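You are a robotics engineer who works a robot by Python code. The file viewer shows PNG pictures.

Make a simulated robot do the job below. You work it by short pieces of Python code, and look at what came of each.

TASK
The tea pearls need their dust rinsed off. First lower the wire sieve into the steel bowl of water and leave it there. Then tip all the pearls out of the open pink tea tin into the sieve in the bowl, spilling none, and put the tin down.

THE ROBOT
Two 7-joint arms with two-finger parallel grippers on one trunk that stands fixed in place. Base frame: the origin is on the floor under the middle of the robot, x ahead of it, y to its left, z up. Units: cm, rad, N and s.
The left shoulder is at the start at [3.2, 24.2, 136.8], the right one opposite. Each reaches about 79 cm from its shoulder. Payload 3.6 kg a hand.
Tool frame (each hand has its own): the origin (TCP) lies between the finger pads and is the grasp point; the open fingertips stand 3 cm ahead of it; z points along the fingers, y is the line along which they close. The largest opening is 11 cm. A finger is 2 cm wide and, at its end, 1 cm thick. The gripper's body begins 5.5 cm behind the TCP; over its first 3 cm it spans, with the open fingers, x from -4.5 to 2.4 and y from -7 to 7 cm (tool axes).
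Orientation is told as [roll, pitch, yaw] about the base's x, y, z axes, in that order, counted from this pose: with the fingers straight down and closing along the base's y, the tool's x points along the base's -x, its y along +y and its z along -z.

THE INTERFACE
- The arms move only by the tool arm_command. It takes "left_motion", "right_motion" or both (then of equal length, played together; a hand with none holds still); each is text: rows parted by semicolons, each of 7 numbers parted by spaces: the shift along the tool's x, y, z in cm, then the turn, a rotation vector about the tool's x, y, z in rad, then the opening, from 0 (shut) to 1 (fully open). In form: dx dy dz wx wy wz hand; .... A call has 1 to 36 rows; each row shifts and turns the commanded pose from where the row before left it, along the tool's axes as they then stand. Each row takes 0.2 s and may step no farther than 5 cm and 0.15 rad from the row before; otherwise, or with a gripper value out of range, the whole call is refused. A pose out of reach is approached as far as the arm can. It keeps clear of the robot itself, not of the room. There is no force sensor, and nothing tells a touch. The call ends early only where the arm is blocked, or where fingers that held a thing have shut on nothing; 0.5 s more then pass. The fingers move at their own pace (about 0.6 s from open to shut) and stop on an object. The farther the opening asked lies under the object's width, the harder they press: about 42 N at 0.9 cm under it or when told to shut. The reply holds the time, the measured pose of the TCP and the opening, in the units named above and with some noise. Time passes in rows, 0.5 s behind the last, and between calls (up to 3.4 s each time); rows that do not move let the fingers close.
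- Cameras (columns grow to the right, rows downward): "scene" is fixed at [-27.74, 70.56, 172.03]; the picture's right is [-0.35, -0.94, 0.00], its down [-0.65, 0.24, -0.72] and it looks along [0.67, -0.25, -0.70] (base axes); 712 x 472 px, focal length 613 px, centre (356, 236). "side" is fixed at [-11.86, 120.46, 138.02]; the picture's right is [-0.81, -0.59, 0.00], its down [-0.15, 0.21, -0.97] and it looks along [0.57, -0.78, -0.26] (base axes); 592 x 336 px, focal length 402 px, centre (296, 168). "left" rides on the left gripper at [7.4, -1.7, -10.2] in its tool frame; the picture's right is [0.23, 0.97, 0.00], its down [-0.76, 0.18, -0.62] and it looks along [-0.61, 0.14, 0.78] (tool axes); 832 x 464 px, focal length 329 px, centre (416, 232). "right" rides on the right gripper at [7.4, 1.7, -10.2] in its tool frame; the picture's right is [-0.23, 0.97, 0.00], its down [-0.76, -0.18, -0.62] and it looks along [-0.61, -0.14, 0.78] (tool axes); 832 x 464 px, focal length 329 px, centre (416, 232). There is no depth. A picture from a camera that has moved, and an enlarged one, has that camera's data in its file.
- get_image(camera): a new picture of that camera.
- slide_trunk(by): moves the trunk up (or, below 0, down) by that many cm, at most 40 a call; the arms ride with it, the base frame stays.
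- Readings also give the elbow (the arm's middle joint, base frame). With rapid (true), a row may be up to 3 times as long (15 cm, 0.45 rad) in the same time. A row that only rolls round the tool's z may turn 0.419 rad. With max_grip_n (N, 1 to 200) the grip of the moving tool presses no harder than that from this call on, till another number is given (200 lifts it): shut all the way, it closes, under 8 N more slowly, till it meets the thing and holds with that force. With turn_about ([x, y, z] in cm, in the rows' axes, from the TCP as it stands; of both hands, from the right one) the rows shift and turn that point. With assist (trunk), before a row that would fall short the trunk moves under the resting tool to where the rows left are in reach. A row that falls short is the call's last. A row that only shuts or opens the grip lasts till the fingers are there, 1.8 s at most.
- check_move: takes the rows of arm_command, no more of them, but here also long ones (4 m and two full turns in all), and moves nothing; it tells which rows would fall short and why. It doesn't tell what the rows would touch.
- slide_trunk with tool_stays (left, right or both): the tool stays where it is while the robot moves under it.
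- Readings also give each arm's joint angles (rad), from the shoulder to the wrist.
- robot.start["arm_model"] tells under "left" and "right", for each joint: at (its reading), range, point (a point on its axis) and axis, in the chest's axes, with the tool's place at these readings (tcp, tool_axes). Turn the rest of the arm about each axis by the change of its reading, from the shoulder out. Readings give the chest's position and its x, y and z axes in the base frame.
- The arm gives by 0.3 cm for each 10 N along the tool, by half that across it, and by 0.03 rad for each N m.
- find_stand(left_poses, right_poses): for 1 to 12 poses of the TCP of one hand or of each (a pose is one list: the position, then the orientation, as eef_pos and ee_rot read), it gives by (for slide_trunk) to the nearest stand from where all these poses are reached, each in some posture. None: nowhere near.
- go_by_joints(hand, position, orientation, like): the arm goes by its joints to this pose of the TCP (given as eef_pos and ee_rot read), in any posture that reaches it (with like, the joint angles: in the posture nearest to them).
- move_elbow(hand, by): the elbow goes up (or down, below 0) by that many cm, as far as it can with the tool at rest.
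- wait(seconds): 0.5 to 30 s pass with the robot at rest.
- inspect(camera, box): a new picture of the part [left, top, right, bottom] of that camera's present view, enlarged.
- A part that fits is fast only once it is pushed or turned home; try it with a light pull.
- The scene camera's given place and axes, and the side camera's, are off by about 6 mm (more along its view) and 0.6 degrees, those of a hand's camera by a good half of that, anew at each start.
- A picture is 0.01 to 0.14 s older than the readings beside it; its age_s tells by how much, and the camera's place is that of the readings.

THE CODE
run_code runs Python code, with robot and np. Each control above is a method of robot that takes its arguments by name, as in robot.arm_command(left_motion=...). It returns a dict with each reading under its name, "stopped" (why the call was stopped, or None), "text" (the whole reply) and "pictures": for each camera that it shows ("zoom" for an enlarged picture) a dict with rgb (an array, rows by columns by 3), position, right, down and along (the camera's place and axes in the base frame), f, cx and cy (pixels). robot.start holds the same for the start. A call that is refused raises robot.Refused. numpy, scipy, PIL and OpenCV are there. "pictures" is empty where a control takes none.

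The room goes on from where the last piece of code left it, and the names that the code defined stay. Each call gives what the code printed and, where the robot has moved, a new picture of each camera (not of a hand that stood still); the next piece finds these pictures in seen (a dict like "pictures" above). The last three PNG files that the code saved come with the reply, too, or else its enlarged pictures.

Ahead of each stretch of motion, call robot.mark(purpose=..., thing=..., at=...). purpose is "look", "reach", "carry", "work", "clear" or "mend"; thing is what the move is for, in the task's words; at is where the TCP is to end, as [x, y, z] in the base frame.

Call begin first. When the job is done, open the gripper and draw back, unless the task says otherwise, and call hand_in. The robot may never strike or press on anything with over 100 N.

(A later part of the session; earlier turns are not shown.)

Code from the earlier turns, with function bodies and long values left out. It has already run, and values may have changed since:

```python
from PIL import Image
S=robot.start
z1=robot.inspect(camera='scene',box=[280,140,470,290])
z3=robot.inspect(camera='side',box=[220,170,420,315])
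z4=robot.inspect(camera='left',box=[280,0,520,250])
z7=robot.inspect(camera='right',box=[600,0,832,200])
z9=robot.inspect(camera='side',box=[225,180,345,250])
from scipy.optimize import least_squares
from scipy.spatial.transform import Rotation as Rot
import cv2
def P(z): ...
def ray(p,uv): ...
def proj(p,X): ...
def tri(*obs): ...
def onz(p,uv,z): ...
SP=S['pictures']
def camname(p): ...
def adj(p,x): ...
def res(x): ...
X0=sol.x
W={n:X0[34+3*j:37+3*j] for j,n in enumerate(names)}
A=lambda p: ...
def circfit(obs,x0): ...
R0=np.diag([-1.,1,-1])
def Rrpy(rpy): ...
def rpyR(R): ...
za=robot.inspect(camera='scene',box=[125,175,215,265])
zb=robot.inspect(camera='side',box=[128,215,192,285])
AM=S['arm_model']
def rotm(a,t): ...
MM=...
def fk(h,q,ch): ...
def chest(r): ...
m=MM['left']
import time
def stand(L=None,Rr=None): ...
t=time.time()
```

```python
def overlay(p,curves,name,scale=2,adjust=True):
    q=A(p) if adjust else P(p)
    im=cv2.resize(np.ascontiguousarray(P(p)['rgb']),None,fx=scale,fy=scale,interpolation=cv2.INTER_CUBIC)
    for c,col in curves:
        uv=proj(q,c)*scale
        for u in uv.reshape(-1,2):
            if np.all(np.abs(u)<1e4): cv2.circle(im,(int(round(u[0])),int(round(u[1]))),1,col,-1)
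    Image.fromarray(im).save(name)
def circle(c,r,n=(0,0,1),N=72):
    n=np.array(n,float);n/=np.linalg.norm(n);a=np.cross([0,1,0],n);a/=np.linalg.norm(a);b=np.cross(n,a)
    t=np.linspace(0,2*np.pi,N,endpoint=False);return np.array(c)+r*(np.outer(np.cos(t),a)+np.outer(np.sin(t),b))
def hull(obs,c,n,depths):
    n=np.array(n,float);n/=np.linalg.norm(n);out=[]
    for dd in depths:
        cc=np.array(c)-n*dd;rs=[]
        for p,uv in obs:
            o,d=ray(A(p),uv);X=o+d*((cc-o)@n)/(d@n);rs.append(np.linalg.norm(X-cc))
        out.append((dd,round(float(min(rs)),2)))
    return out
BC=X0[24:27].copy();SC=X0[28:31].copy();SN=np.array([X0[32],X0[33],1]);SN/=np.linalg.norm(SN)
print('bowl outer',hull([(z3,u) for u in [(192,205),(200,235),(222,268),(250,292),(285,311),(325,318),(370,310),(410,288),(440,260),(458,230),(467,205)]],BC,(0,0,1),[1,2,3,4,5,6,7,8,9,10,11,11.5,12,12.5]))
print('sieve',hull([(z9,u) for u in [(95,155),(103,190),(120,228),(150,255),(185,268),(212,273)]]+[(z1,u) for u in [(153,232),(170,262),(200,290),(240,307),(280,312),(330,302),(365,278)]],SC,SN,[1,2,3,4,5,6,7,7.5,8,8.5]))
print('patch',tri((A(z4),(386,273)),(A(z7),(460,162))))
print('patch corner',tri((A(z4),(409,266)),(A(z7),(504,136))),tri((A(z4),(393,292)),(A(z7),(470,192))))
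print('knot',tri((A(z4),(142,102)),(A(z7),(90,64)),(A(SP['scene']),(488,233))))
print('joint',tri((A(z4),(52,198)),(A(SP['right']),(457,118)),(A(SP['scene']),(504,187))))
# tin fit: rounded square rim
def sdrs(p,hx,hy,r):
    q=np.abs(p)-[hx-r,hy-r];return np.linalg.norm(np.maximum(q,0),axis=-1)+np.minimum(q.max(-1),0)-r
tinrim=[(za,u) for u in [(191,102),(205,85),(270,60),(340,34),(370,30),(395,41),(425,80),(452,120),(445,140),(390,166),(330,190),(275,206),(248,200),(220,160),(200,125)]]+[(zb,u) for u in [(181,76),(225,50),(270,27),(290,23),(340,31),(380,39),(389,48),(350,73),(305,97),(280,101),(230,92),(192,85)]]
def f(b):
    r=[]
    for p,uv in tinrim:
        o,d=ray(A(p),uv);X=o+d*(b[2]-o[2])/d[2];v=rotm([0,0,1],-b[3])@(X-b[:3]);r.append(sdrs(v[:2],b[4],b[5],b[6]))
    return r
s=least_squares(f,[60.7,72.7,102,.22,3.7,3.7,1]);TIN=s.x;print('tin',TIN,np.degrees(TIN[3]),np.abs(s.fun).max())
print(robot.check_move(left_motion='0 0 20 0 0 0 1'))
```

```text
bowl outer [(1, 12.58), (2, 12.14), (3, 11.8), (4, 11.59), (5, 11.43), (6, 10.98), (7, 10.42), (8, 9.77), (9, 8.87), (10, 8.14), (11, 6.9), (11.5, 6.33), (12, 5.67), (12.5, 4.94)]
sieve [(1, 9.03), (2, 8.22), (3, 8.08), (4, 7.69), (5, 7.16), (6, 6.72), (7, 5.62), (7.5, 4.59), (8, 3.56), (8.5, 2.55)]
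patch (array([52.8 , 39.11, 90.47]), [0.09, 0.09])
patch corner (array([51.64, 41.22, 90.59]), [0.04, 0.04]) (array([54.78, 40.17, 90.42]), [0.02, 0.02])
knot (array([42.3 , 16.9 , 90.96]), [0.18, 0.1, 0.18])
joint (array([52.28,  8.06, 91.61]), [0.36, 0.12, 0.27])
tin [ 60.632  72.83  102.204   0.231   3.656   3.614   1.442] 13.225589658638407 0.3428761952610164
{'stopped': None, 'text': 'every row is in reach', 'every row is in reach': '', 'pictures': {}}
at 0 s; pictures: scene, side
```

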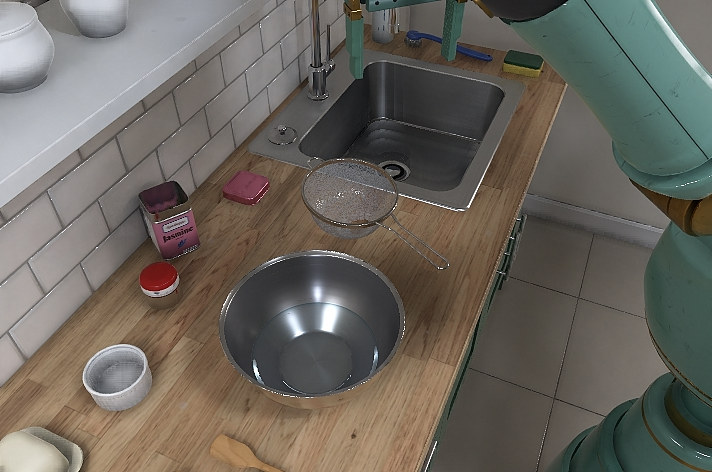

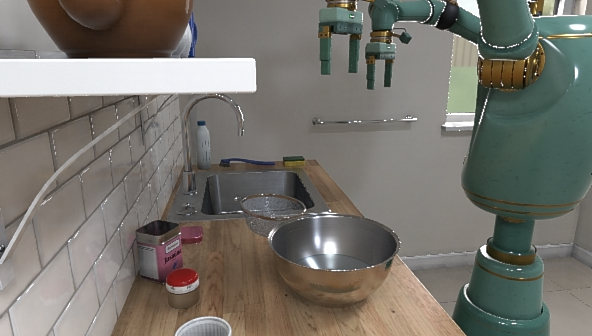

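```python
from scipy.spatial.transform import Slerp
from scipy.interpolate import CubicSpline, PchipInterpolator
D=np.radians
Rz=lambda d:rotm([0,0,1],D(d));Ry=lambda d:rotm([0,1,0],D(d));Rx=lambda d:rotm([1,0,0],D(d))
def pose(r,h='left'): return np.array(r[h+'_eef_pos'],float),Rrpy(r[h+'_ee_rot'])
def rows(start,path):
    p,R=start;out=[]
    for pn,Rn,g in path:
        d=R.T@(pn-p);w=Rot.from_matrix(R.T@Rn).as_rotvec()
        assert np.linalg.norm(d)<5 and np.linalg.norm(w)<.15,(len(out),np.linalg.norm(d),np.linalg.norm(w))
        out.append(' '.join('%.4f'%v for v in (*d,*w,g)));p,R=pn,Rn
    return '; '.join(out)
def ease(n,a=.3):
    t=(np.arange(n)+.5)/n;v=np.minimum(1,np.minimum(t,1-t)/a);v=np.sin(v*np.pi/2);return np.cumsum(v)/v.sum()
def line(a,b,n,g0,g1=None,acc=.3):
    g1=g0 if g1 is None else g1
    w=Rot.from_matrix(a[1].T@b[1]).as_rotvec()
    return [(a[0]+(b[0]-a[0])*s,a[1]@Rot.from_rotvec(w*s).as_matrix(),g0+(g1-g0)*s) for s in ease(n,acc)]
def ik(h,q,p,R,ch,it=30):
    q=np.array(q,float);rg=MM[h]['rg']
    for _ in range(it):
        pc,Rc,ps,ax=fk(h,q,ch)
        e=np.r_[(p-pc)/30,Rot.from_matrix(R@Rc.T).as_rotvec()]
        if np.linalg.norm(e)<1e-4:break
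        J=np.vstack([np.cross(ax,pc-ps).T/30,ax.T])
        w=np.clip(np.minimum(q-rg[:,0],rg[:,1]-q)/.4,.03,1)
        dq=w*(J.T@np.linalg.solve((J*w)@J.T+1e-4*np.eye(6),e))
        q=np.clip(q+dq*min(1,.2/np.abs(dq).max()),rg[:,0],rg[:,1])
    return q,np.linalg.norm(e),ps
def sim(path,q,ch,h='left',every=4):
    for i,(p,R,g) in enumerate(path):
        q,e,ps=ik(h,q,p,R,ch)
        if i%every==0 or i==len(path)-1 or e>1e-2: print(i,p.round(1),'q',q.round(2),'elb',ps[3].round(0),'wr',ps[5].round(0),'err %.3f'%e)
    return q
ch25=(np.array([8.3,0,112.]),Ry(13))
q,e,ps=ik('left',S['left_joint angles'],np.array([33.8,40.7,112.5]),R0,ch25);print(q,ps[3])
# sieve frame: x from handle to basket, z normal
sx=SC-W['hend'];sx-=SN*(sx@SN);sx/=np.linalg.norm(sx);RS=np.c_[sx,np.cross(SN,sx),SN]
print('sieve rpy',np.degrees(Rot.from_matrix(RS).as_euler('xyz')))
for n in('hend','rootA','rootB','bendA','bendB','hook'):print(n,RS.T@(W[n]-SC))
gS=np.array([-16,0,.6])
G=(SC+RS@gS,RS@R0)
q=sim(line((np.array([33.8,40.7,112.5]),R0),G,8,1),q,ch25,every=8)
U=(G[0]+[0,0,17],G[1]);q=sim(line(G,U,8,0),q,ch25,every=8)
yaw=105;Rf=Rz(yaw)@Ry(19);cf=np.r_[BC[:2],100]-Rz(yaw)[:,0]*1.2
F=(cf+Rf@gS,Rf@R0);FU=(F[0]+[0,0,12],F[1])
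q=sim(line(U,FU,14,0)+line(FU,F,8,0),q,ch25)
RT=Rz(13.2);TG=(np.array([60.63,72.83,97.5])-RT[:,0]*1.3,RT@Ry(-60)@R0)
PG=(TG[0]-TG[1][:,2]*9+[0,0,6],TG[1])
print('to tin');q=sim(line(F,FU,5,0)+line(FU,PG,20,1)+line(PG,TG,8,1),q,ch25)
qT=q.copy()
```

```text
[ 0.595  2.24  -0.081  2.098  2.862 -1.865  0.952] [  6.011  48.746 130.541]
sieve rpy [ 1.219 -6.204 21.833]
hend [-23.791   0.      0.443]
rootA [-8.806  1.815 -0.102]
rootB [-8.85  -1.984 -0.208]
bendA [-12.13    0.809  -0.128]
bendB [-12.084  -1.075  -0.296]
hook [11.052  0.121 -0.084]
0 [ 34.1  40.4 111.7] q [ 0.58  2.23 -0.08  2.12  2.84 -1.83  0.97] elb [  6.  49. 130.] wr [ 34.  40. 131.] err 0.000
7 [39.8 34.4 97.7] q [ 0.    2.25  0.11  2.31  2.2  -1.18  1.5 ] elb [ 17.  48. 130.] wr [ 38.  33. 117.] err 0.000
0 [39.8 34.4 98.6] q [ 0.03  2.26  0.11  2.3   2.24 -1.2   1.49] elb [ 17.  48. 131.] wr [ 38.  33. 117.] err 0.000
7 [ 39.8  34.4 114.7] q [ 0.29  2.39  0.25  2.03  2.84 -1.67  1.39] elb [ 12.  45. 135.] wr [ 38.  33. 134.] err 0.000
0 [ 39.6  34.5 114.8] q [ 0.29  2.38  0.24  2.03  2.85 -1.68  1.41] elb [ 12.  45. 135.] wr [ 38.  33. 134.] err 0.000
2 [ 38.4  35.3 115.1] q [ 0.28  2.2   0.36  2.02  2.86 -1.91  1.77] elb [ 12.  49. 131.] wr [ 37.  35. 134.] err 0.027
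3 [ 37.5  35.9 115.4] q [ 0.34  2.21  0.29  2.01  2.86 -1.92  1.85] elb [ 11.  49. 131.] wr [ 37.  36. 134.] err 0.082
4 [ 36.6  36.6 115.7] q [ 0.41  2.22  0.21  2.01  2.86 -1.92  1.93] elb [ 10.  49. 131.] wr [ 36.  38. 135.] err 0.139
5 [ 35.7  37.2 116. ] q [ 0.47  2.23  0.14  2.    2.86 -1.93  2.01] elb [  8.  48. 131.] wr [ 35.  39. 135.] err 0.195
6 [ 34.8  37.8 116.2] q [ 0.55  2.18  0.1   1.99  2.86 -2.01  2.17] elb [  6.  47. 133.] wr [ 34.  40. 136.] err 0.248
7 [ 33.9  38.4 116.5] q [ 0.62  2.2   0.03  1.98  2.86 -2.02  2.26] elb [  5.  47. 133.] wr [ 33.  42. 136.] err 0.300
8 [ 33.   39.1 116.8] q [ 0.68  2.22 -0.04  1.97  2.86 -2.03  2.34] elb [  4.  46. 133.] wr [ 32.  43. 136.] err 0.351
9 [ 32.1  39.7 117.1] q [ 0.75  2.24 -0.11  1.96  2.86 -2.03  2.42] elb [  2.  46. 133.] wr [ 31.  44. 137.] err 0.400
10 [ 31.2  40.3 117.4] q [ 0.8   2.27 -0.18  1.95  2.86 -2.04  2.5 ] elb [  1.  45. 133.] wr [ 30.  45. 137.] err 0.446
11 [ 30.5  40.8 117.6] q [ 0.84  2.3  -0.23  1.94  2.86 -2.04  2.56] elb [  0.  45. 133.] wr [ 29.  46. 137.] err 0.486
12 [ 30.   41.2 117.7] q [ 0.87  2.31 -0.26  1.93  2.86 -2.05  2.61] elb [ -0.  45. 133.] wr [ 28.  47. 138.] err 0.509
13 [ 29.8  41.3 117.8] q [ 0.88  2.32 -0.27  1.93  2.86 -2.05  2.62] elb [ -1.  45. 133.] wr [ 28.  47. 138.] err 0.519
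14 [ 29.8  41.3 117.2] q [ 0.9   2.28 -0.28  1.95  2.86 -2.04  2.65] elb [ -1.  45. 132.] wr [ 28.  47. 137.] err 0.473
15 [ 29.8  41.3 115.6] q [ 0.96  2.2  -0.32  2.01  2.86 -2.03  2.7 ] elb [ -0.  47. 130.] wr [ 28.  47. 135.] err 0.377
16 [ 29.8  41.3 113.7] q [ 1.02  2.15 -0.39  2.07  2.86 -1.99  2.72] elb [ -0.  48. 128.] wr [ 28.  47. 132.] err 0.280
17 [ 29.8  41.3 111.8] q [ 1.05  2.16 -0.48  2.12  2.86 -1.89  2.66] elb [ -0.  50. 126.] wr [ 28.  47. 130.] err 0.194
18 [ 29.8  41.3 109.9] q [ 1.1   2.14 -0.56  2.16  2.86 -1.83  2.64] elb [ -0.  51. 124.] wr [ 28.  47. 128.] err 0.108
19 [ 29.8  41.3 108. ] q [ 1.17  2.11 -0.65  2.19  2.86 -1.81  2.66] elb [ -0.  52. 122.] wr [ 28.  47. 126.] err 0.024
20 [ 29.8  41.3 106.4] q [ 1.2   2.1  -0.72  2.22  2.83 -1.77  2.64] elb [ -0.  52. 121.] wr [ 28.  47. 124.] err 0.000
21 [ 29.8  41.3 105.8] q [ 1.21  2.1  -0.75  2.23  2.8  -1.75  2.63] elb [ -0.  52. 121.] wr [ 28.  47. 124.] err 0.000
to tin
0 [ 29.8  41.3 107.3] q [ 1.18  2.1  -0.69  2.21  2.86 -1.8   2.65] elb [ -0.  52. 122.] wr [ 28.  47. 125.] err 0.000
1 [ 29.8  41.3 110.3] q [ 1.08  2.15 -0.55  2.15  2.86 -1.84  2.64] elb [ -0.  51. 124.] wr [ 28.  47. 128.] err 0.126
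2 [ 29.8  41.3 113.3] q [ 0.94  2.27 -0.42  2.08  2.86 -1.79  2.55] elb [  1.  51. 124.] wr [ 28.  47. 132.] err 0.273
3 [ 29.8  41.3 116.3] q [ 0.85  2.4  -0.36  1.98  2.86 -1.82  2.47] elb [  0.  49. 128.] wr [ 28.  47. 136.] err 0.426
4 [ 29.8  41.3 117.8] q [ 0.82  2.46 -0.34  1.93  2.86 -1.85  2.44] elb [ -0.  48. 130.] wr [ 28.  47. 138.] err 0.523
5 [ 30.   41.5 117.7] q [ 0.82  2.44 -0.34  1.93  2.86 -1.85  2.44] elb [  0.  48. 129.] wr [ 28.  47. 138.] err 0.495
6 [ 30.5  42.2 117.5] q [ 0.82  2.4  -0.33  1.93  2.86 -1.85  2.43] elb [  1.  49. 128.] wr [ 28.  47. 137.] err 0.420
7 [ 31.4  43.4 117.1] q [ 0.82  2.34 -0.31  1.93  2.86 -1.85  2.4 ] elb [  2.  50. 127.] wr [ 29.  48. 136.] err 0.314
8 [ 32.5  44.9 116.6] q [ 0.83  2.26 -0.29  1.92  2.86 -1.89  2.38] elb [  2.  51. 126.] wr [ 30.  48. 135.] err 0.191
9 [ 33.8  46.6 116. ] q [ 0.86  2.14 -0.26  1.91  2.86 -1.97  2.38] elb [  3.  51. 126.] wr [ 31.  49. 135.] err 0.047
12 [ 38.   52.2 114.1] q [ 0.97  1.91 -0.28  1.87  2.53 -2.03  2.13] elb [  6.  54. 121.] wr [ 32.  51. 132.] err 0.000
16 [ 43.6  59.8 111.6] q [ 1.35  1.79 -0.71  1.79  2.   -1.68  1.45] elb [  7.  55. 116.] wr [ 33.  56. 127.] err 0.000
20 [ 49.1  67.1 109.2] q [ 1.46  1.76 -1.01  1.57  1.77 -1.04  0.62] elb [  8.  55. 114.] wr [ 35.  63. 121.] err 0.000
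24 [ 51.8  70.8 108. ] q [ 1.49  1.69 -1.12  1.37  1.9  -0.79  0.07] elb [ 10.  55. 113.] wr [ 36.  67. 117.] err 0.000
28 [ 55.6  71.6 102.8] q [ 1.44  1.56 -1.19  1.21  1.92 -0.65 -0.06] elb [ 13.  55. 112.] wr [ 40.  68. 112.] err 0.000
32 [59.4 72.5 97.5] q [ 1.39  1.38 -1.2   0.97  2.04 -0.56 -0.28] elb [ 18.  54. 109.] wr [ 43.  69. 107.] err 0.000
at 0 s; pictures: none, as the robot has not moved
```

```python
ch0=chest(S);q=np.array(S['left_joint angles'])
PRE=(G[0]+SN*8,G[1])
p1=line(pose(S),PRE,12,1,.5)+line(PRE,G,5,.5)
p2=line(G,U,8,0)+line(U,FU,14,0)+line(FU,F,8,0)
q=sim(p1+p2,q,ch0)
def longrows(start,path):
    p,R=start;out=[]
    for pn,Rn,*g in path:
        d=R.T@(pn-p);w=Rot.from_matrix(R.T@Rn).as_rotvec()
        out.append(' '.join('%.4f'%v for v in (*d,*w,g[0] if g else 1)));p,R=pn,Rn
    return '; '.join(out)
print(robot.check_move(left_motion=longrows(pose(S),[PRE,G,U,FU,F,FU]))['text'])
```

```text
0 [ 33.9  40.5 136.8] q [ 0.05  2.36  0.04  1.91  2.84 -1.65  0.77] elb [  6.  46. 159.] wr [ 34.  40. 156.] err 0.000
4 [ 35.9  38.  125. ] q [-0.2   2.46 -0.05  2.08  2.53 -1.05  0.81] elb [ 12.  44. 160.] wr [ 35.  38. 144.] err 0.000
8 [ 38.1  35.1 111.5] q [-0.68  2.54  0.04  2.08  2.03 -0.59  1.25] elb [ 22.  42. 154.] wr [ 37.  34. 130.] err 0.000
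12 [ 39.1  33.9 104.7] q [-0.94  2.56  0.14  1.99  1.71 -0.51  1.6 ] elb [ 27.  41. 149.] wr [ 37.  33. 124.] err 0.000
16 [39.8 34.4 97.7] q [-1.15  2.57  0.2   1.83  1.53 -0.45  1.71] elb [ 29.  41. 144.] wr [ 39.  33. 118.] err 0.074
17 [39.8 34.4 98.6] q [-1.15  2.57  0.2   1.85  1.56 -0.46  1.69] elb [ 29.  41. 144.] wr [ 38.  33. 118.] err 0.018
20 [ 39.8  34.4 106.2] q [-0.9   2.54  0.14  1.98  1.81 -0.56  1.51] elb [ 26.  41. 150.] wr [ 38.  33. 125.] err 0.000
24 [ 39.8  34.4 114.7] q [-0.62  2.53  0.11  2.05  2.13 -0.72  1.31] elb [ 21.  42. 155.] wr [ 38.  33. 134.] err 0.000
28 [ 37.5  35.9 115.4] q [-0.53  2.5  -0.01  2.07  2.34 -0.7   1.38] elb [ 19.  43. 156.] wr [ 37.  36. 134.] err 0.000
32 [ 33.9  38.4 116.5] q [-0.37  2.43 -0.22  2.1   2.62 -0.7   1.51] elb [ 15.  45. 157.] wr [ 34.  42. 135.] err 0.000
36 [ 30.5  40.8 117.6] q [-0.14  2.34 -0.47  2.13  2.78 -0.73  1.72] elb [  9.  47. 157.] wr [ 29.  46. 136.] err 0.000
40 [ 29.8  41.3 115.6] q [-0.17  2.3  -0.51  2.13  2.78 -0.66  1.72] elb [ 10.  48. 156.] wr [ 28.  47. 134.] err 0.000
44 [ 29.8  41.3 108. ] q [-0.48  2.22 -0.41  2.07  2.72 -0.44  1.6 ] elb [ 14.  50. 151.] wr [ 28.  47. 126.] err 0.000
46 [ 29.8  41.3 105.8] q [-0.57  2.19 -0.36  2.04  2.71 -0.39  1.57] elb [ 15.  50. 149.] wr [ 28.  47. 124.] err 0.000
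left hand would fall short: row 2 (row 2: joint 1, 2 at its end (1 is at the shoulder); short by 0.9 cm and 0.0 rad; another posture of the arm reaches the last pose; with assist the robot looks for a place from which the rows are in reach)
at 0 s; pictures: scene, side
```

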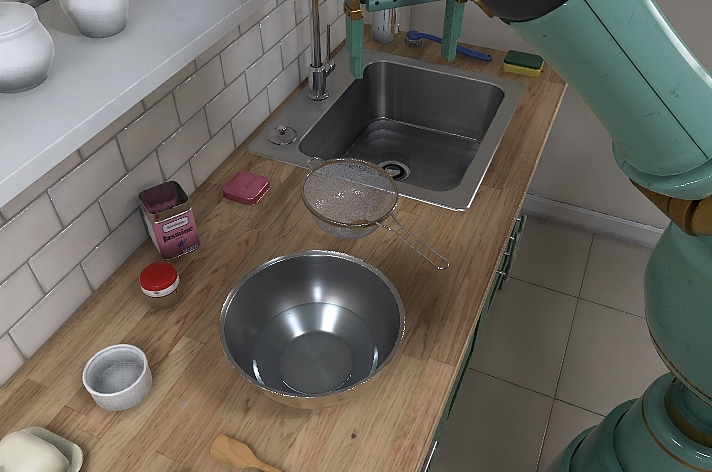

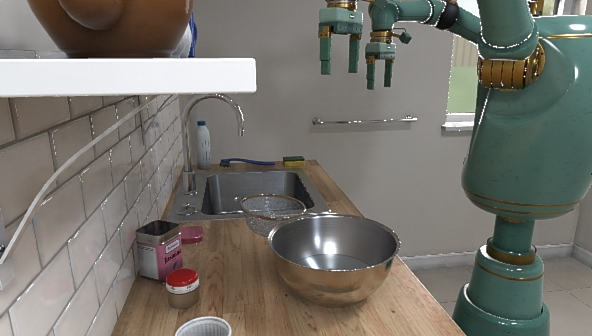

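```python
ch10=(np.array([3.3,0,126.9]),Ry(5.1))
q,e,ps=ik('left',S['left_joint angles'],np.array([33.8,40.7,127.5]),R0,ch10)
q=sim(line((np.array([33.8,40.7,127.5]),R0),PRE,10,1)+line(PRE,G,5,.5)+p2,q,ch10,every=6)
qF=q.copy()
def boxpts(x,y,z,st=1.):
    g=[np.linspace(a,b,max(2,int(np.ceil((b-a)/st))+1)) for a,b in(x,y,z)]
    X=np.stack(np.meshgrid(*g,indexing='ij'),-1).reshape(-1,3)
    m=np.zeros(len(X),bool)
    for i,(a,b) in enumerate((x,y,z)): m|=np.isclose(X[:,i],a)|np.isclose(X[:,i],b)
    return X[m]
def handpts(op):
    h=op/2
    L=[boxpts((-1,1),(h,h+1),(0,3)),boxpts((-1,1),(-h-1,-h),(0,3)),boxpts((-1,1),(h,h+1.8),(-5.5,0)),boxpts((-1,1),(-h-1.8,-h),(-5.5,0)),
       boxpts((-4.5,2.4),(-7,7),(-8.5,-5.5)),boxpts((-4.5,3),(-6,6),(-12,-8.5)),boxpts((5.6,10.8),(-4.2,.6),(-13.6,-8.6))]
    L+=[circle([0,0,z],5,N=16) for z in np.arange(-24,-12,2.)]
    return np.vstack(L)
def rsq(h,r,N=5):
    o=[]
    for k in range(4):
        Rk=rotm([0,0,1],k*np.pi/2)[:2,:2]
        for t in np.linspace(0,np.pi/2,N): o.append(Rk@(np.array([h-r,h-r])+r*np.array([np.cos(t),np.sin(t)])))
        for u in (1.1,0,-1.1): o.append(Rk@np.array([u,h]))
    return np.array(o)
TH=11.5
tinpts=np.vstack([np.c_[rsq(3.75,1.3),np.full(32,z)] for z in np.linspace(-TH,0,12)])  # origin: mouth centre
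bprof=np.array([(0,91.6),(5.2,91.6),(8,93.3),(9.5,95),(10.8,97.3),(11.6,99.3),(12.1,101.3),(12.3,103.3),(13.1,103.35),(13.1,103),(12.3,101.3)])
sprof=np.array([(9,-1),(9,0),(8.5,0),(8.2,-2),(7.7,-4),(6.5,-6),(5.2,-7.2),(3,-8),(0,-8.2)])
def dprof(rz,pr):
    a=pr[:-1];b=pr[1:];ab=b-a
    t=np.clip(((rz[:,None]-a)*ab).sum(-1)/(ab*ab).sum(-1),0,1)
    return np.linalg.norm(rz[:,None]-a-t[...,None]*ab,axis=-1).min(1)
def dbowl(X): return dprof(np.c_[np.linalg.norm(X[:,:2]-BC[:2],axis=1),X[:,2]],bprof).min()
def dsieve(X,c,R):
    v=(X-c)@R
    d1=dprof(np.c_[np.linalg.norm(v[:,:2],axis=1),v[:,2]],sprof).min()
    d2=np.linalg.norm(np.maximum(np.abs(v-[-16.4,0,0])-[7.5,1.5,.3],0),axis=1).min()
    return min(d1,d2)
def pourR(psi,phi,th):  # psi: pour direction, phi: its angle in the tin's frame
    return Rz(psi)@Ry(th)@Rz(-phi)
def lipof(phi):
    r=rsq(3.65,1.3,9);d=np.array([np.cos(D(phi)),np.sin(D(phi))]);s=r@d
    return np.r_[r[s>s.max()-1e-6].mean(0),0]
for pd in (20,30):
  gT=(np.array([-1.0,0,-5.0]),Ry(-(90-pd))@R0)
  hp=handpts(7.5)@gT[1].T+gT[0]
  for psi,phi in ((315,-45),(345,-45),(15,-45),(315,-90),(20,0),(135,45)):
    out=[]
    for th in (45,60,75,90,105,120,130):
        Rt=pourR(psi,phi,th)
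        for z in np.arange(118,96,-.5):
            lip=np.r_[cf[:2],z]-Rz(psi)[:,0]*.5;o=lip-Rt@lipof(phi)
            Xt=tinpts@Rt.T+o;Xh=hp@Rt.T+o
            dt=min(dbowl(Xt),dsieve(Xt,cf,Rf));dh=min(dbowl(Xh),dsieve(Xh,cf,Rf))
            if min(dt,dh)<1.2:break
        out.append((th,float(z+.5),'t' if dt<dh else 'h'))
    print(pd,psi,phi,out)
```

```text
0 [ 34.   40.5 126.8] q [ 0.2   2.35 -0.01  1.97  2.84 -1.67  0.8 ] elb [  6.  46. 149.] wr [ 34.  40. 146.] err 0.000
6 [ 37.8  35.6 111. ] q [-0.26  2.49 -0.01  2.18  2.33 -0.87  1.1 ] elb [ 16.  43. 149.] wr [ 36.  35. 130.] err 0.000
12 [ 39.5  34.2 100.7] q [-0.65  2.54  0.07  2.12  1.88 -0.59  1.48] elb [ 25.  42. 144.] wr [ 38.  33. 120.] err 0.000
18 [ 39.8  34.4 106.2] q [-0.47  2.53  0.06  2.14  2.14 -0.72  1.32] elb [ 21.  42. 147.] wr [ 38.  33. 125.] err 0.000
24 [ 39.1  34.8 114.9] q [-0.2   2.53  0.04  2.11  2.5  -0.98  1.23] elb [ 15.  42. 150.] wr [ 38.  34. 134.] err 0.000
30 [ 33.9  38.4 116.5] q [ 0.04  2.48 -0.27  2.13  2.83 -1.05  1.57] elb [  9.  44. 151.] wr [ 34.  42. 135.] err 0.000
36 [ 29.8  41.3 117.8] q [ 0.38  2.34 -0.54  2.15  2.86 -1.19  2.08] elb [  2.  48. 147.] wr [ 28.  47. 136.] err 0.000
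42 [ 29.8  41.3 108. ] q [ 0.03  2.35 -0.61  2.2   2.81 -0.72  1.72] elb [  9.  47. 147.] wr [ 28.  47. 126.] err 0.000
44 [ 29.8  41.3 105.8] q [-0.05  2.33 -0.6   2.19  2.8  -0.63  1.67] elb [ 10.  48. 147.] wr [ 28.  47. 124.] err 0.000
20 315 -45 [(45, 110.0, 't'), (60, 108.0, 't'), (75, 105.5, 't'), (90, 103.0, 't'), (105, 101.0, 'h'), (120, 101.5, 'h'), (130, 102.5, 'h')]
20 345 -45 [(45, 110.0, 't'), (60, 108.5, 't'), (75, 107.0, 't'), (90, 104.5, 't'), (105, 101.5, 'h'), (120, 102.5, 'h'), (130, 103.0, 'h')]
20 15 -45 [(45, 110.5, 't'), (60, 109.0, 't'), (75, 107.5, 't'), (90, 105.0, 't'), (105, 102.0, 'h'), (120, 102.5, 'h'), (130, 103.0, 'h')]
20 315 -90 [(45, 112.0, 'h'), (60, 109.5, 'h'), (75, 108.0, 'h'), (90, 107.0, 'h'), (105, 108.0, 'h'), (120, 108.0, 'h'), (130, 108.5, 'h')]
20 20 0 [(45, 111.0, 't'), (60, 110.0, 't'), (75, 108.0, 't'), (90, 105.0, 't'), (105, 102.0, 't'), (120, 99.0, 't'), (130, 98.0, 'h')]
20 135 45 [(45, 112.5, 't'), (60, 110.5, 't'), (75, 108.0, 't'), (90, 105.0, 't'), (105, 102.0, 't'), (120, 100.5, 'h'), (130, 102.0, 'h')]
30 315 -45 [(45, 110.0, 't'), (60, 108.0, 't'), (75, 105.5, 't'), (90, 103.0, 't'), (105, 101.5, 'h'), (120, 102.5, 'h'), (130, 103.0, 'h')]
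30 345 -45 [(45, 110.0, 't'), (60, 108.5, 't'), (75, 107.0, 't'), (90, 104.5, 't'), (105, 102.5, 'h'), (120, 103.5, 'h'), (130, 104.5, 'h')]
30 15 -45 [(45, 110.5, 't'), (60, 109.0, 't'), (75, 107.5, 't'), (90, 105.0, 't'), (105, 102.5, 'h'), (120, 103.0, 'h'), (130, 103.5, 'h')]
30 315 -90 [(45, 110.5, 'h'), (60, 108.5, 'h'), (75, 107.5, 'h'), (90, 107.0, 'h'), (105, 107.5, 'h'), (120, 108.0, 'h'), (130, 108.5, 'h')]
30 20 0 [(45, 111.0, 't'), (60, 110.0, 't'), (75, 108.0, 't'), (90, 105.0, 't'), (105, 102.0, 't'), (120, 99.0, 't'), (130, 99.5, 'h')]
30 135 45 [(45, 112.5, 't'), (60, 110.5, 't'), (75, 108.0, 't'), (90, 105.0, 't'), (105, 102.0, 'h'), (120, 101.5, 'h'), (130, 103.0, 'h')]
at 0 s; pictures: none, as the robot has not moved
```

```python
pd=27;gT=(np.array([-1.0,0,-5.0]),Ry(-(90-pd))@R0)
def tinTCP(o,Rt): return (o+Rt@gT[0],Rt@gT[1])
def pourpose(psi,phi,th,z,back,c):
    Rt=pourR(psi,phi,th);lip=np.r_[c[:2],z]-Rz(psi)[:,0]*back;return tinTCP(lip-Rt@lipof(phi),Rt)
TG=tinTCP(TIN[:3],RT);PG=(TG[0]-TG[1][:,2]*9+[0,0,5],TG[1])
MID=(np.array([42,58,124.]),Rz(13)@Ry(-35)@R0)
q=sim(line(F,(F[0]-F[1][:,2]*7,F[1]),3,1)+line((F[0]-F[1][:,2]*7,F[1]),MID,16,1),qF,ch10,every=6)
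MID2=(MID[0]-[0,0,12],MID[1])
for s in np.linspace(0,1,6): q,e,ps=ik('left',q,MID[0]-[0,0,12*s],MID[1],(ch10[0]+(ch25[0]-ch10[0])*s,Ry(5.1+8*s)))
q=sim(line(MID2,PG,8,1)+line(PG,TG,6,1),q,ch25);qT=q.copy()
for psi,phi in ((310,-45),(325,-45)):
    print(psi,phi)
    TU=(TG[0]+[-6,-3,16],TG[1]);P0=pourpose(psi,phi,0,118,4,cf)
    path=line(TG,TU,6,0)+line(TU,P0,12,0)+[(*pourpose(psi,phi,th,np.interp(th,[0,45,60,75,90,105,130],[118,113,110,107,104,102,103]),np.interp(th,[0,60],[4,.5]),cf),0) for th in range(5,131,5)]
    sim(path,qT,ch25)
```

```text
0 [ 29.6  41.9 107.8] q [ 0.04  2.35 -0.63  2.18  2.81 -0.73  1.7 ] elb [  9.  48. 147.] wr [ 28.  48. 126.] err 0.000
6 [ 31.6  46.1 114.5] q [ 0.17  2.43 -0.59  2.07  2.82 -0.95  1.55] elb [  6.  46. 149.] wr [ 29.  50. 133.] err 0.000
12 [ 37.7  53.1 120. ] q [ 0.18  2.45 -0.52  1.92  2.56 -0.83  0.87] elb [  6.  45. 150.] wr [ 31.  51. 138.] err 0.000
18 [ 42.  58. 124.] q [ 0.3   2.26 -0.48  1.76  2.36 -0.8   0.33] elb [  4.  49. 146.] wr [ 31.  56. 140.] err 0.000
0 [ 42.5  58.7 111.7] q [ 0.65  2.33 -0.62  1.82  2.44 -0.85  0.25] elb [  4.  48. 131.] wr [ 32.  56. 127.] err 0.000
4 [ 48.5  66.4 108.2] q [ 0.67  2.04 -0.69  1.6   2.2  -0.52  0.04] elb [  7.  53. 124.] wr [ 34.  63. 120.] err 0.000
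8 [ 52.5  70.9 105.5] q [ 0.75  1.78 -0.69  1.37  2.14 -0.43 -0.17] elb [ 10.  55. 117.] wr [ 36.  67. 114.] err 0.000
12 [59.  72.4 98. ] q [ 0.83  1.32 -0.43  1.03  1.8  -0.65 -0.21] elb [ 17.  54. 106.] wr [ 42.  69. 107.] err 0.000
13 [59.7 72.6 97.2] q [ 0.87  1.28 -0.43  0.97  1.79 -0.66 -0.25] elb [ 18.  54. 105.] wr [ 43.  69. 106.] err 0.000
310 -45
0 [59.1 72.3 98.6] q [ 0.86  1.32 -0.44  1.03  1.78 -0.67 -0.19] elb [ 18.  54. 106.] wr [ 43.  68. 107.] err 0.000
4 [ 54.2  69.9 111.8] q [ 0.82  1.66 -0.41  1.33  1.88 -0.79  0.12] elb [ 11.  55. 115.] wr [ 38.  66. 120.] err 0.000
8 [ 47.4  68.3 113.2] q [ 1.06  1.96 -0.83  1.54  2.23 -0.62 -0.12] elb [  4.  54. 120.] wr [ 31.  65. 122.] err 0.000
12 [ 32.9  65.2 113.1] q [ 1.54  2.31 -1.21  1.79  2.6  -0.86 -0.45] elb [ -8.  49. 117.] wr [ 16.  65. 122.] err 0.000
16 [ 20.2  62.6 113. ] q [ 1.85  2.56 -1.24  1.82  2.8  -1.37 -0.46] elb [-14.  44. 111.] wr [  3.  64. 122.] err 0.000
20 [ 19.3  62.6 112.9] q [ 1.81  2.57 -1.15  1.87  2.64 -1.45 -0.44] elb [-15.  43. 112.] wr [  4.  62. 124.] err 0.000
24 [ 19.5  62.3 113.1] q [ 1.72  2.57 -1.05  1.99  2.4  -1.47 -0.4 ] elb [-14.  43. 115.] wr [  7.  58. 127.] err 0.000
28 [ 20.3  61.3 112.5] q [ 1.62  2.57 -0.99  2.17  2.13 -1.48 -0.31] elb [-14.  43. 118.] wr [ 11.  53. 127.] err 0.000
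32 [ 21.1  60.4 110.9] q [ 1.48  2.56 -0.98  2.36  1.83 -1.5  -0.16] elb [-13.  43. 121.] wr [ 15.  49. 125.] err 0.000
36 [ 22.2  59.1 109.1] q [ 1.19  2.55 -0.97  2.51  1.52 -1.57  0.11] elb [ -9.  44. 127.] wr [ 19.  45. 121.] err 0.041
37 [ 22.5  58.7 108.8] q [ 1.08  2.54 -0.95  2.51  1.47 -1.61  0.2 ] elb [ -7.  44. 129.] wr [ 20.  44. 120.] err 0.096
38 [ 22.9  58.3 108.4] q [ 0.97  2.53 -0.92  2.51  1.42 -1.66  0.31] elb [ -5.  44. 131.] wr [ 22.  44. 119.] err 0.147
39 [ 23.2  57.8 108.9] q [ 0.87  2.53 -0.87  2.51  1.43 -1.74  0.38] elb [ -3.  44. 132.] wr [ 23.  44. 119.] err 0.176
40 [ 23.6  57.4 109.3] q [ 0.77  2.53 -0.82  2.51  1.45 -1.82  0.46] elb [ -1.  44. 133.] wr [ 24.  43. 118.] err 0.200
41 [ 24.   56.9 109.7] q [ 0.67  2.53 -0.76  2.51  1.48 -1.9   0.54] elb [  2.  44. 135.] wr [ 25.  42. 118.] err 0.218
42 [ 24.4  56.4 110. ] q [ 0.56  2.54 -0.71  2.51  1.52 -2.    0.62] elb [  4.  43. 136.] wr [ 26.  42. 117.] err 0.231
43 [ 24.8  55.9 110.3] q [ 0.46  2.54 -0.66  2.51  1.57 -2.09  0.71] elb [  7.  43. 136.] wr [ 27.  41. 116.] err 0.237
325 -45
0 [59.1 72.3 98.6] q [ 0.86  1.32 -0.44  1.03  1.78 -0.67 -0.19] elb [ 18.  54. 106.] wr [ 43.  68. 107.] err 0.000
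4 [ 54.2  69.9 111.8] q [ 0.82  1.66 -0.41  1.33  1.88 -0.79  0.12] elb [ 11.  55. 115.] wr [ 38.  66. 120.] err 0.000
8 [ 47.2  67.9 113.2] q [ 1.02  2.   -0.82  1.59  2.13 -0.56  0.  ] elb [  4.  53. 121.] wr [ 31.  64. 122.] err 0.000
12 [ 32.   64.1 113.1] q [ 1.48  2.42 -1.2   1.96  2.37 -0.65 -0.23] elb [-10.  47. 119.] wr [ 15.  61. 122.] err 0.000
16 [ 18.7  60.7 113. ] q [ 2.29  2.57 -1.13  2.06  2.38 -1.62  0.16] elb [-12.  43. 101.] wr [  2.  58. 122.] err 0.000
20 [ 17.7  60.6 112.9] q [ 2.17  2.55 -1.06  2.09  2.35 -1.72  0.14] elb [-13.  44. 104.] wr [  3.  56. 124.] err 0.000
24 [ 18.   60.4 113.1] q [ 1.94  2.54 -0.98  2.17  2.24 -1.75  0.13] elb [-14.  44. 110.] wr [  7.  53. 127.] err 0.000
28 [ 19.   59.7 112.5] q [ 1.72  2.51 -0.93  2.29  2.09 -1.79  0.18] elb [-13.  44. 115.] wr [ 12.  50. 127.] err 0.000
32 [ 20.1  59.  110.9] q [ 1.47  2.48 -0.91  2.42  1.92 -1.86  0.31] elb [-11.  45. 121.] wr [ 17.  46. 125.] err 0.000
36 [ 21.4  58.  109.1] q [ 1.11  2.41 -0.85  2.51  1.81 -2.    0.55] elb [ -5.  47. 127.] wr [ 23.  43. 120.] err 0.018
37 [ 21.9  57.7 108.8] q [ 0.99  2.4  -0.81  2.51  1.81 -2.05  0.63] elb [ -3.  47. 129.] wr [ 24.  42. 119.] err 0.038
38 [ 22.3  57.4 108.4] q [ 0.86  2.39 -0.77  2.51  1.82 -2.11  0.71] elb [ -1.  47. 130.] wr [ 25.  42. 118.] err 0.052
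39 [ 22.8  57.1 108.9] q [ 0.74  2.39 -0.7   2.51  1.86 -2.16  0.76] elb [  2.  47. 131.] wr [ 26.  41. 118.] err 0.050
40 [ 23.3  56.7 109.3] q [ 0.62  2.4  -0.63  2.51  1.91 -2.22  0.82] elb [  4.  46. 133.] wr [ 27.  40. 117.] err 0.045
41 [ 23.8  56.4 109.7] q [ 0.5   2.42 -0.57  2.51  1.95 -2.27  0.87] elb [  6.  46. 134.] wr [ 28.  39. 116.] err 0.039
42 [ 24.3  56.  110. ] q [ 0.39  2.45 -0.51  2.51  2.   -2.31  0.92] elb [  9.  45. 135.] wr [ 29.  39. 115.] err 0.030
43 [ 24.8  55.6 110.3] q [ 0.28  2.48 -0.47  2.51  2.05 -2.36  0.97] elb [ 12.  44. 135.] wr [ 30.  38. 114.] err 0.020
at 0 s; pictures: none, as the robot has not moved
```

```python
def ikz(h,q,p,R,ch,ze,it=60):
    q=np.array(q,float);rg=MM[h]['rg']
    for _ in range(it):
        pc,Rc,ps,ax=fk(h,q,ch)
        e=np.r_[(p-pc)/30,Rot.from_matrix(R@Rc.T).as_rotvec(),(ze-ps[3][2])/30]
        if np.linalg.norm(e)<1e-4:break
        Je=np.cross(ax,ps[3]-ps)[:,2]/30;Je[3:]=0
        J=np.vstack([np.cross(ax,pc-ps).T/30,ax.T,Je])
        dq=J.T@np.linalg.solve(J@J.T+1e-4*np.eye(7),e)
        q=np.clip(q+dq*min(1,.15/np.abs(dq).max()),rg[:,0],rg[:,1])
    return q,np.linalg.norm(e),ps
def chat(b):
    x=np.interp(-b,[0,10,20,30,40],[1.27,3.3,6.3,10.3,14.8]);return np.array([x,0,136.9+b]),Ry(np.degrees(np.arcsin(x/37)))
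for b in (-20,-25,-30):
    q=qT.copy();print('trunk',b)
    for ze in range(106,126,2):
        q2,e,ps=ikz('left',q,*TG,chat(b),ze)
        if e<1e-3: q=q2;print(ze,q.round(2),ps[3].round(1))
def margin(q): rg=MM['left']['rg'];return np.minimum(q-rg[:,0],rg[:,1]-q)
qTh,e,ps=ikz('left',qT,*TG,ch25,118)
for b in (-25,-10):
  for psi,phi in ((270,-45),(285,-45),(300,-45),(315,-45),(330,-45),(345,-45),(0,-45),(330,0),(0,0),(90,45),(135,45),(160,45)):
    TU=(TG[0]+[-6,-3,16],TG[1]);P0=pourpose(psi,phi,0,118,4,cf)
    q=qTh.copy()
    for i,(p,R,g) in enumerate(line(TG,TU,6,0)): q,e,ps=ik('left',q,p,R,chat(-25+(b+25)*(i+1)/6))
    path=line(TU,P0,12,0)+[(*pourpose(psi,phi,th,np.interp(th,[0,45,60,75,90,105,130],[118,113,110,107,104,102,103]),np.interp(th,[0,60],[4,.5]),cf),0) for th in range(5,131,5)]
    em=0;mm=np.ones(7)*9;ez=999
    for p,R,g in path:
        q,e,ps=ik('left',q,p,R,chat(b));em=max(em,e);mm=np.minimum(mm,margin(q));ez=min(ez,ps[3][2])
    print(b,psi,phi,'err %.3f'%em,mm.round(2),'elbow min z %.0f'%ez)
```

```text
trunk -20
106 [ 0.84  1.06 -0.22  0.79  1.66 -0.72 -0.43] [ 20.2  51.1 106. ]
108 [ 0.92  1.15 -0.53  0.79  1.88 -0.6  -0.47] [ 19.6  52.  108. ]
110 [ 1.07  1.22 -0.89  0.79  2.12 -0.49 -0.56] [ 19.5  52.6 110. ]
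112 [ 1.3   1.26 -1.33  0.79  2.44 -0.4  -0.72] [ 19.7  52.9 112. ]
trunk -25
106 [ 0.95  1.31 -0.59  0.98  1.86 -0.61 -0.27] [ 18.3  53.9 106. ]
108 [ 1.2   1.37 -0.99  0.98  2.02 -0.52 -0.33] [ 18.2  54.2 108. ]
110 [ 1.61  1.39 -1.54  0.98  2.24 -0.43 -0.45] [ 18.4  54.4 110. ]
112 [ 2.03  1.37 -2.12  0.98  2.54 -0.35 -0.64] [ 18.9  54.3 112. ]
trunk -30
106 [ 1.7   1.49 -1.42  1.09  2.02 -0.57 -0.21] [ 17.7  55.  106. ]
108 [ 2.48  1.46 -2.32  1.09  2.19 -0.48 -0.3 ] [ 17.8  54.9 108. ]
-25 270 -45 err 0.648 [0.   0.   0.27 0.   0.   0.44 1.61] elbow min z 91
-25 285 -45 err 0.441 [0.   0.08 0.27 0.   0.   0.45 2.01] elbow min z 93
-25 300 -45 err 0.334 [0.   0.29 0.28 0.   0.   0.   2.52] elbow min z 97
-25 315 -45 err 0.152 [0.   0.28 0.28 0.   0.12 0.   1.93] elbow min z 95
-25 330 -45 err 0.010 [0.   0.2  0.28 0.   0.23 0.02 1.68] elbow min z 94
-25 345 -45 err 0.000 [0.   0.16 0.28 0.07 0.14 0.05 1.53] elbow min z 93
-25 0 -45 err 0.094 [0.   0.1  0.28 0.   0.   0.09 1.32] elbow min z 94
-25 330 0 err 0.322 [0.   0.04 0.28 0.51 0.   0.38 2.6 ] elbow min z 99
-25 0 0 err 0.362 [0.   0.   0.28 0.4  0.   0.34 2.2 ] elbow min z 94
-25 90 45 err 0.557 [0.   0.24 0.28 0.   0.   0.09 0.62] elbow min z 98
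-25 135 45 err 0.028 [0.   0.   0.27 0.04 0.5  0.   0.  ] elbow min z 89
-25 160 45 err 1.306 [0.   0.   0.   0.   0.06 0.   0.  ] elbow min z 89
-10 270 -45 err 0.077 [0.01 0.   0.   0.   0.   0.4  1.76] elbow min z 103
-10 285 -45 err 0.053 [0.08 0.   0.   0.   0.19 0.76 2.14] elbow min z 105
-10 300 -45 err 0.014 [0.06 0.05 0.   0.01 0.42 0.05 2.42] elbow min z 107
-10 315 -45 err 0.796 [0.08 0.   0.   0.   0.   0.73 0.  ] elbow min z 106
-10 330 -45 err 1.640 [0.08 0.   0.   0.   0.   0.94 1.58] elbow min z 106
-10 345 -45 err 0.150 [0.08 0.   0.   0.   0.23 0.01 0.  ] elbow min z 105
-10 0 -45 err 0.293 [0.09 0.   0.   0.   0.18 0.31 0.  ] elbow min z 105
-10 330 0 err 0.000 [0.08 0.1  0.   0.53 0.   0.   1.91] elbow min z 109
-10 0 0 err 0.324 [0.07 0.   0.   0.27 0.   0.67 1.74] elbow min z 106
-10 90 45 err 0.760 [0.1  0.   0.   0.   0.   0.66 0.96] elbow min z 105
-10 135 45 err 1.045 [0.   0.   0.   0.   0.15 0.   0.  ] elbow min z 107
-10 160 45 err 1.080 [0.   0.   0.   0.04 0.63 0.3  0.  ] elbow min z 102
at 0 s; pictures: none, as the robot has not moved
```

```python
rng=np.random.default_rng(0)
def allsol(P_,ch,ze,N=40):
    out=[];rg=MM['left']['rg']
    for _ in range(N):
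        q,e,ps=ikz('left',rng.uniform(rg[:,0],rg[:,1])*.8,*P_,ch,ze,it=70)
        if e<1e-3 and not any(np.abs(q-o[0]).max()<.05 for o in out): out.append((q,ps[3]))
    return out
for b in (-22,-26):
  for ze in (113,116,119,122):
    for q,el in allsol(TG,chat(b),ze): print(b,ze,q.round(2),el.round(1))
```

```text
-22 113 [ 1.74  0.52  1.92  0.87 -0.26 -1.25 -1.29] [ 34.7  42.  113. ]
-22 113 [ 1.69  1.31 -1.84  0.87 -0.65  0.34  2.17] [ 19.6  53.6 113. ]
-22 113 [ 1.69  1.31 -1.84  0.87  2.67 -0.34 -0.8 ] [ 19.6  53.6 113. ]
-22 113 [1.74 0.52 1.92 0.87 2.19 1.25 1.16] [ 34.7  42.  113. ]
-22 116 [ 2.08  1.23 -2.53  0.87 -2.8  -0.32 -1.34] [ 21.1  53.  116. ]
-22 116 [ 2.08  1.23 -2.53  0.87  0.18  0.32  1.65] [ 21.1  53.  116. ]
-22 116 [1.89 0.58 2.16 0.87 1.99 1.13 1.07] [ 33.8  43.3 116. ]
-22 116 [-1.06  1.91  0.61  0.87  0.18  0.32  1.65] [ 21.1  53.  116. ]
-22 116 [-1.06  1.91  0.61  0.87 -2.8  -0.32 -1.34] [ 21.1  53.  116. ]
-22 116 [ 1.89  0.58  2.16  0.87 -0.54 -1.13 -1.46] [ 33.8  43.3 116. ]
-22 119 [-0.91  2.1   0.03  0.87 -1.86 -0.48 -1.78] [ 24.4  51.1 119. ]
-22 119 [-1.07  2.42 -0.64  0.87 -0.95 -0.91 -1.67] [ 31.  46. 119.]
-22 119 [-0.91  2.1   0.03  0.87  1.03  0.48  1.12] [ 24.4  51.1 119. ]
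-22 119 [ 2.07  0.72  2.5   0.87 -0.95 -0.91 -1.67] [ 31.  46. 119.]
-22 119 [2.07 0.72 2.5  0.87 1.71 0.92 0.99] [ 31.  46. 119.]
-26 113 [ 2.36  1.34 -2.54  1.   -0.52  0.32  2.19] [ 19.2  54.2 113. ]
-26 113 [1.94 0.5  1.93 1.   2.04 1.32 1.1 ] [ 36.6  41.5 113. ]
-26 113 [-0.78  1.8   0.6   1.   -0.52  0.32  2.19] [ 19.2  54.2 113. ]
-26 113 [ 1.94  0.5   1.93  1.   -0.36 -1.32 -1.31] [ 36.6  41.5 113. ]
-26 113 [ 2.36  1.34 -2.54  1.    2.78 -0.32 -0.79] [ 19.2  54.2 113. ]
-26 116 [2.09 0.56 2.13 1.   1.88 1.18 1.03] [ 35.1  42.9 116. ]
-26 116 [-0.6   1.93  0.16  1.    0.3   0.31  1.62] [ 21.   53.2 116. ]
-26 116 [-0.6   1.93  0.16  1.   -2.69 -0.31 -1.37] [ 21.   53.2 116. ]
-26 116 [ 2.09  0.56  2.13  1.   -0.62 -1.18 -1.47] [ 35.1  42.9 116. ]
-26 119 [-0.61  2.14 -0.23  1.    1.07  0.5   1.11] [ 24.6  50.8 119. ]
-26 119 [-0.61  2.14 -0.23  1.   -1.81 -0.5  -1.78] [ 24.6  50.8 119. ]
-26 119 [-0.86  2.45 -0.73  1.   -1.   -0.94 -1.67] [ 31.8  45.6 119. ]
-26 119 [ 2.29  0.69  2.41  1.   -1.   -0.94 -1.67] [ 31.8  45.6 119. ]
at 0 s; pictures: none, as the robot has not moved
```

```python
zd=robot.inspect(camera='side',box=[300,0,592,166])
ze_=robot.inspect(camera='scene',box=[330,0,712,253])
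def skel(r):
    cur=[]
    for h,col in(('left',(255,0,0)),('right',(255,255,0))):
        p,R,ps,ax=fk(h,r[h+'_joint angles'],chest(r))
        L=[ps[1],ps[3],ps[5],p]
        for a,b in zip(L[:-1],L[1:]): cur.append((np.linspace(a,b,int(np.linalg.norm(a-b))+1),col))
        cur.append((np.linspace(ps[5]-ax[5]*10,ps[5]+ax[5]*10,21),(0,128,255)))
    return cur
overlay(zd,skel(S),'o1.png');overlay(ze_,skel(S),'o2.png')
```

```text
at 0 s; pictures: o1.png, o2.png
```

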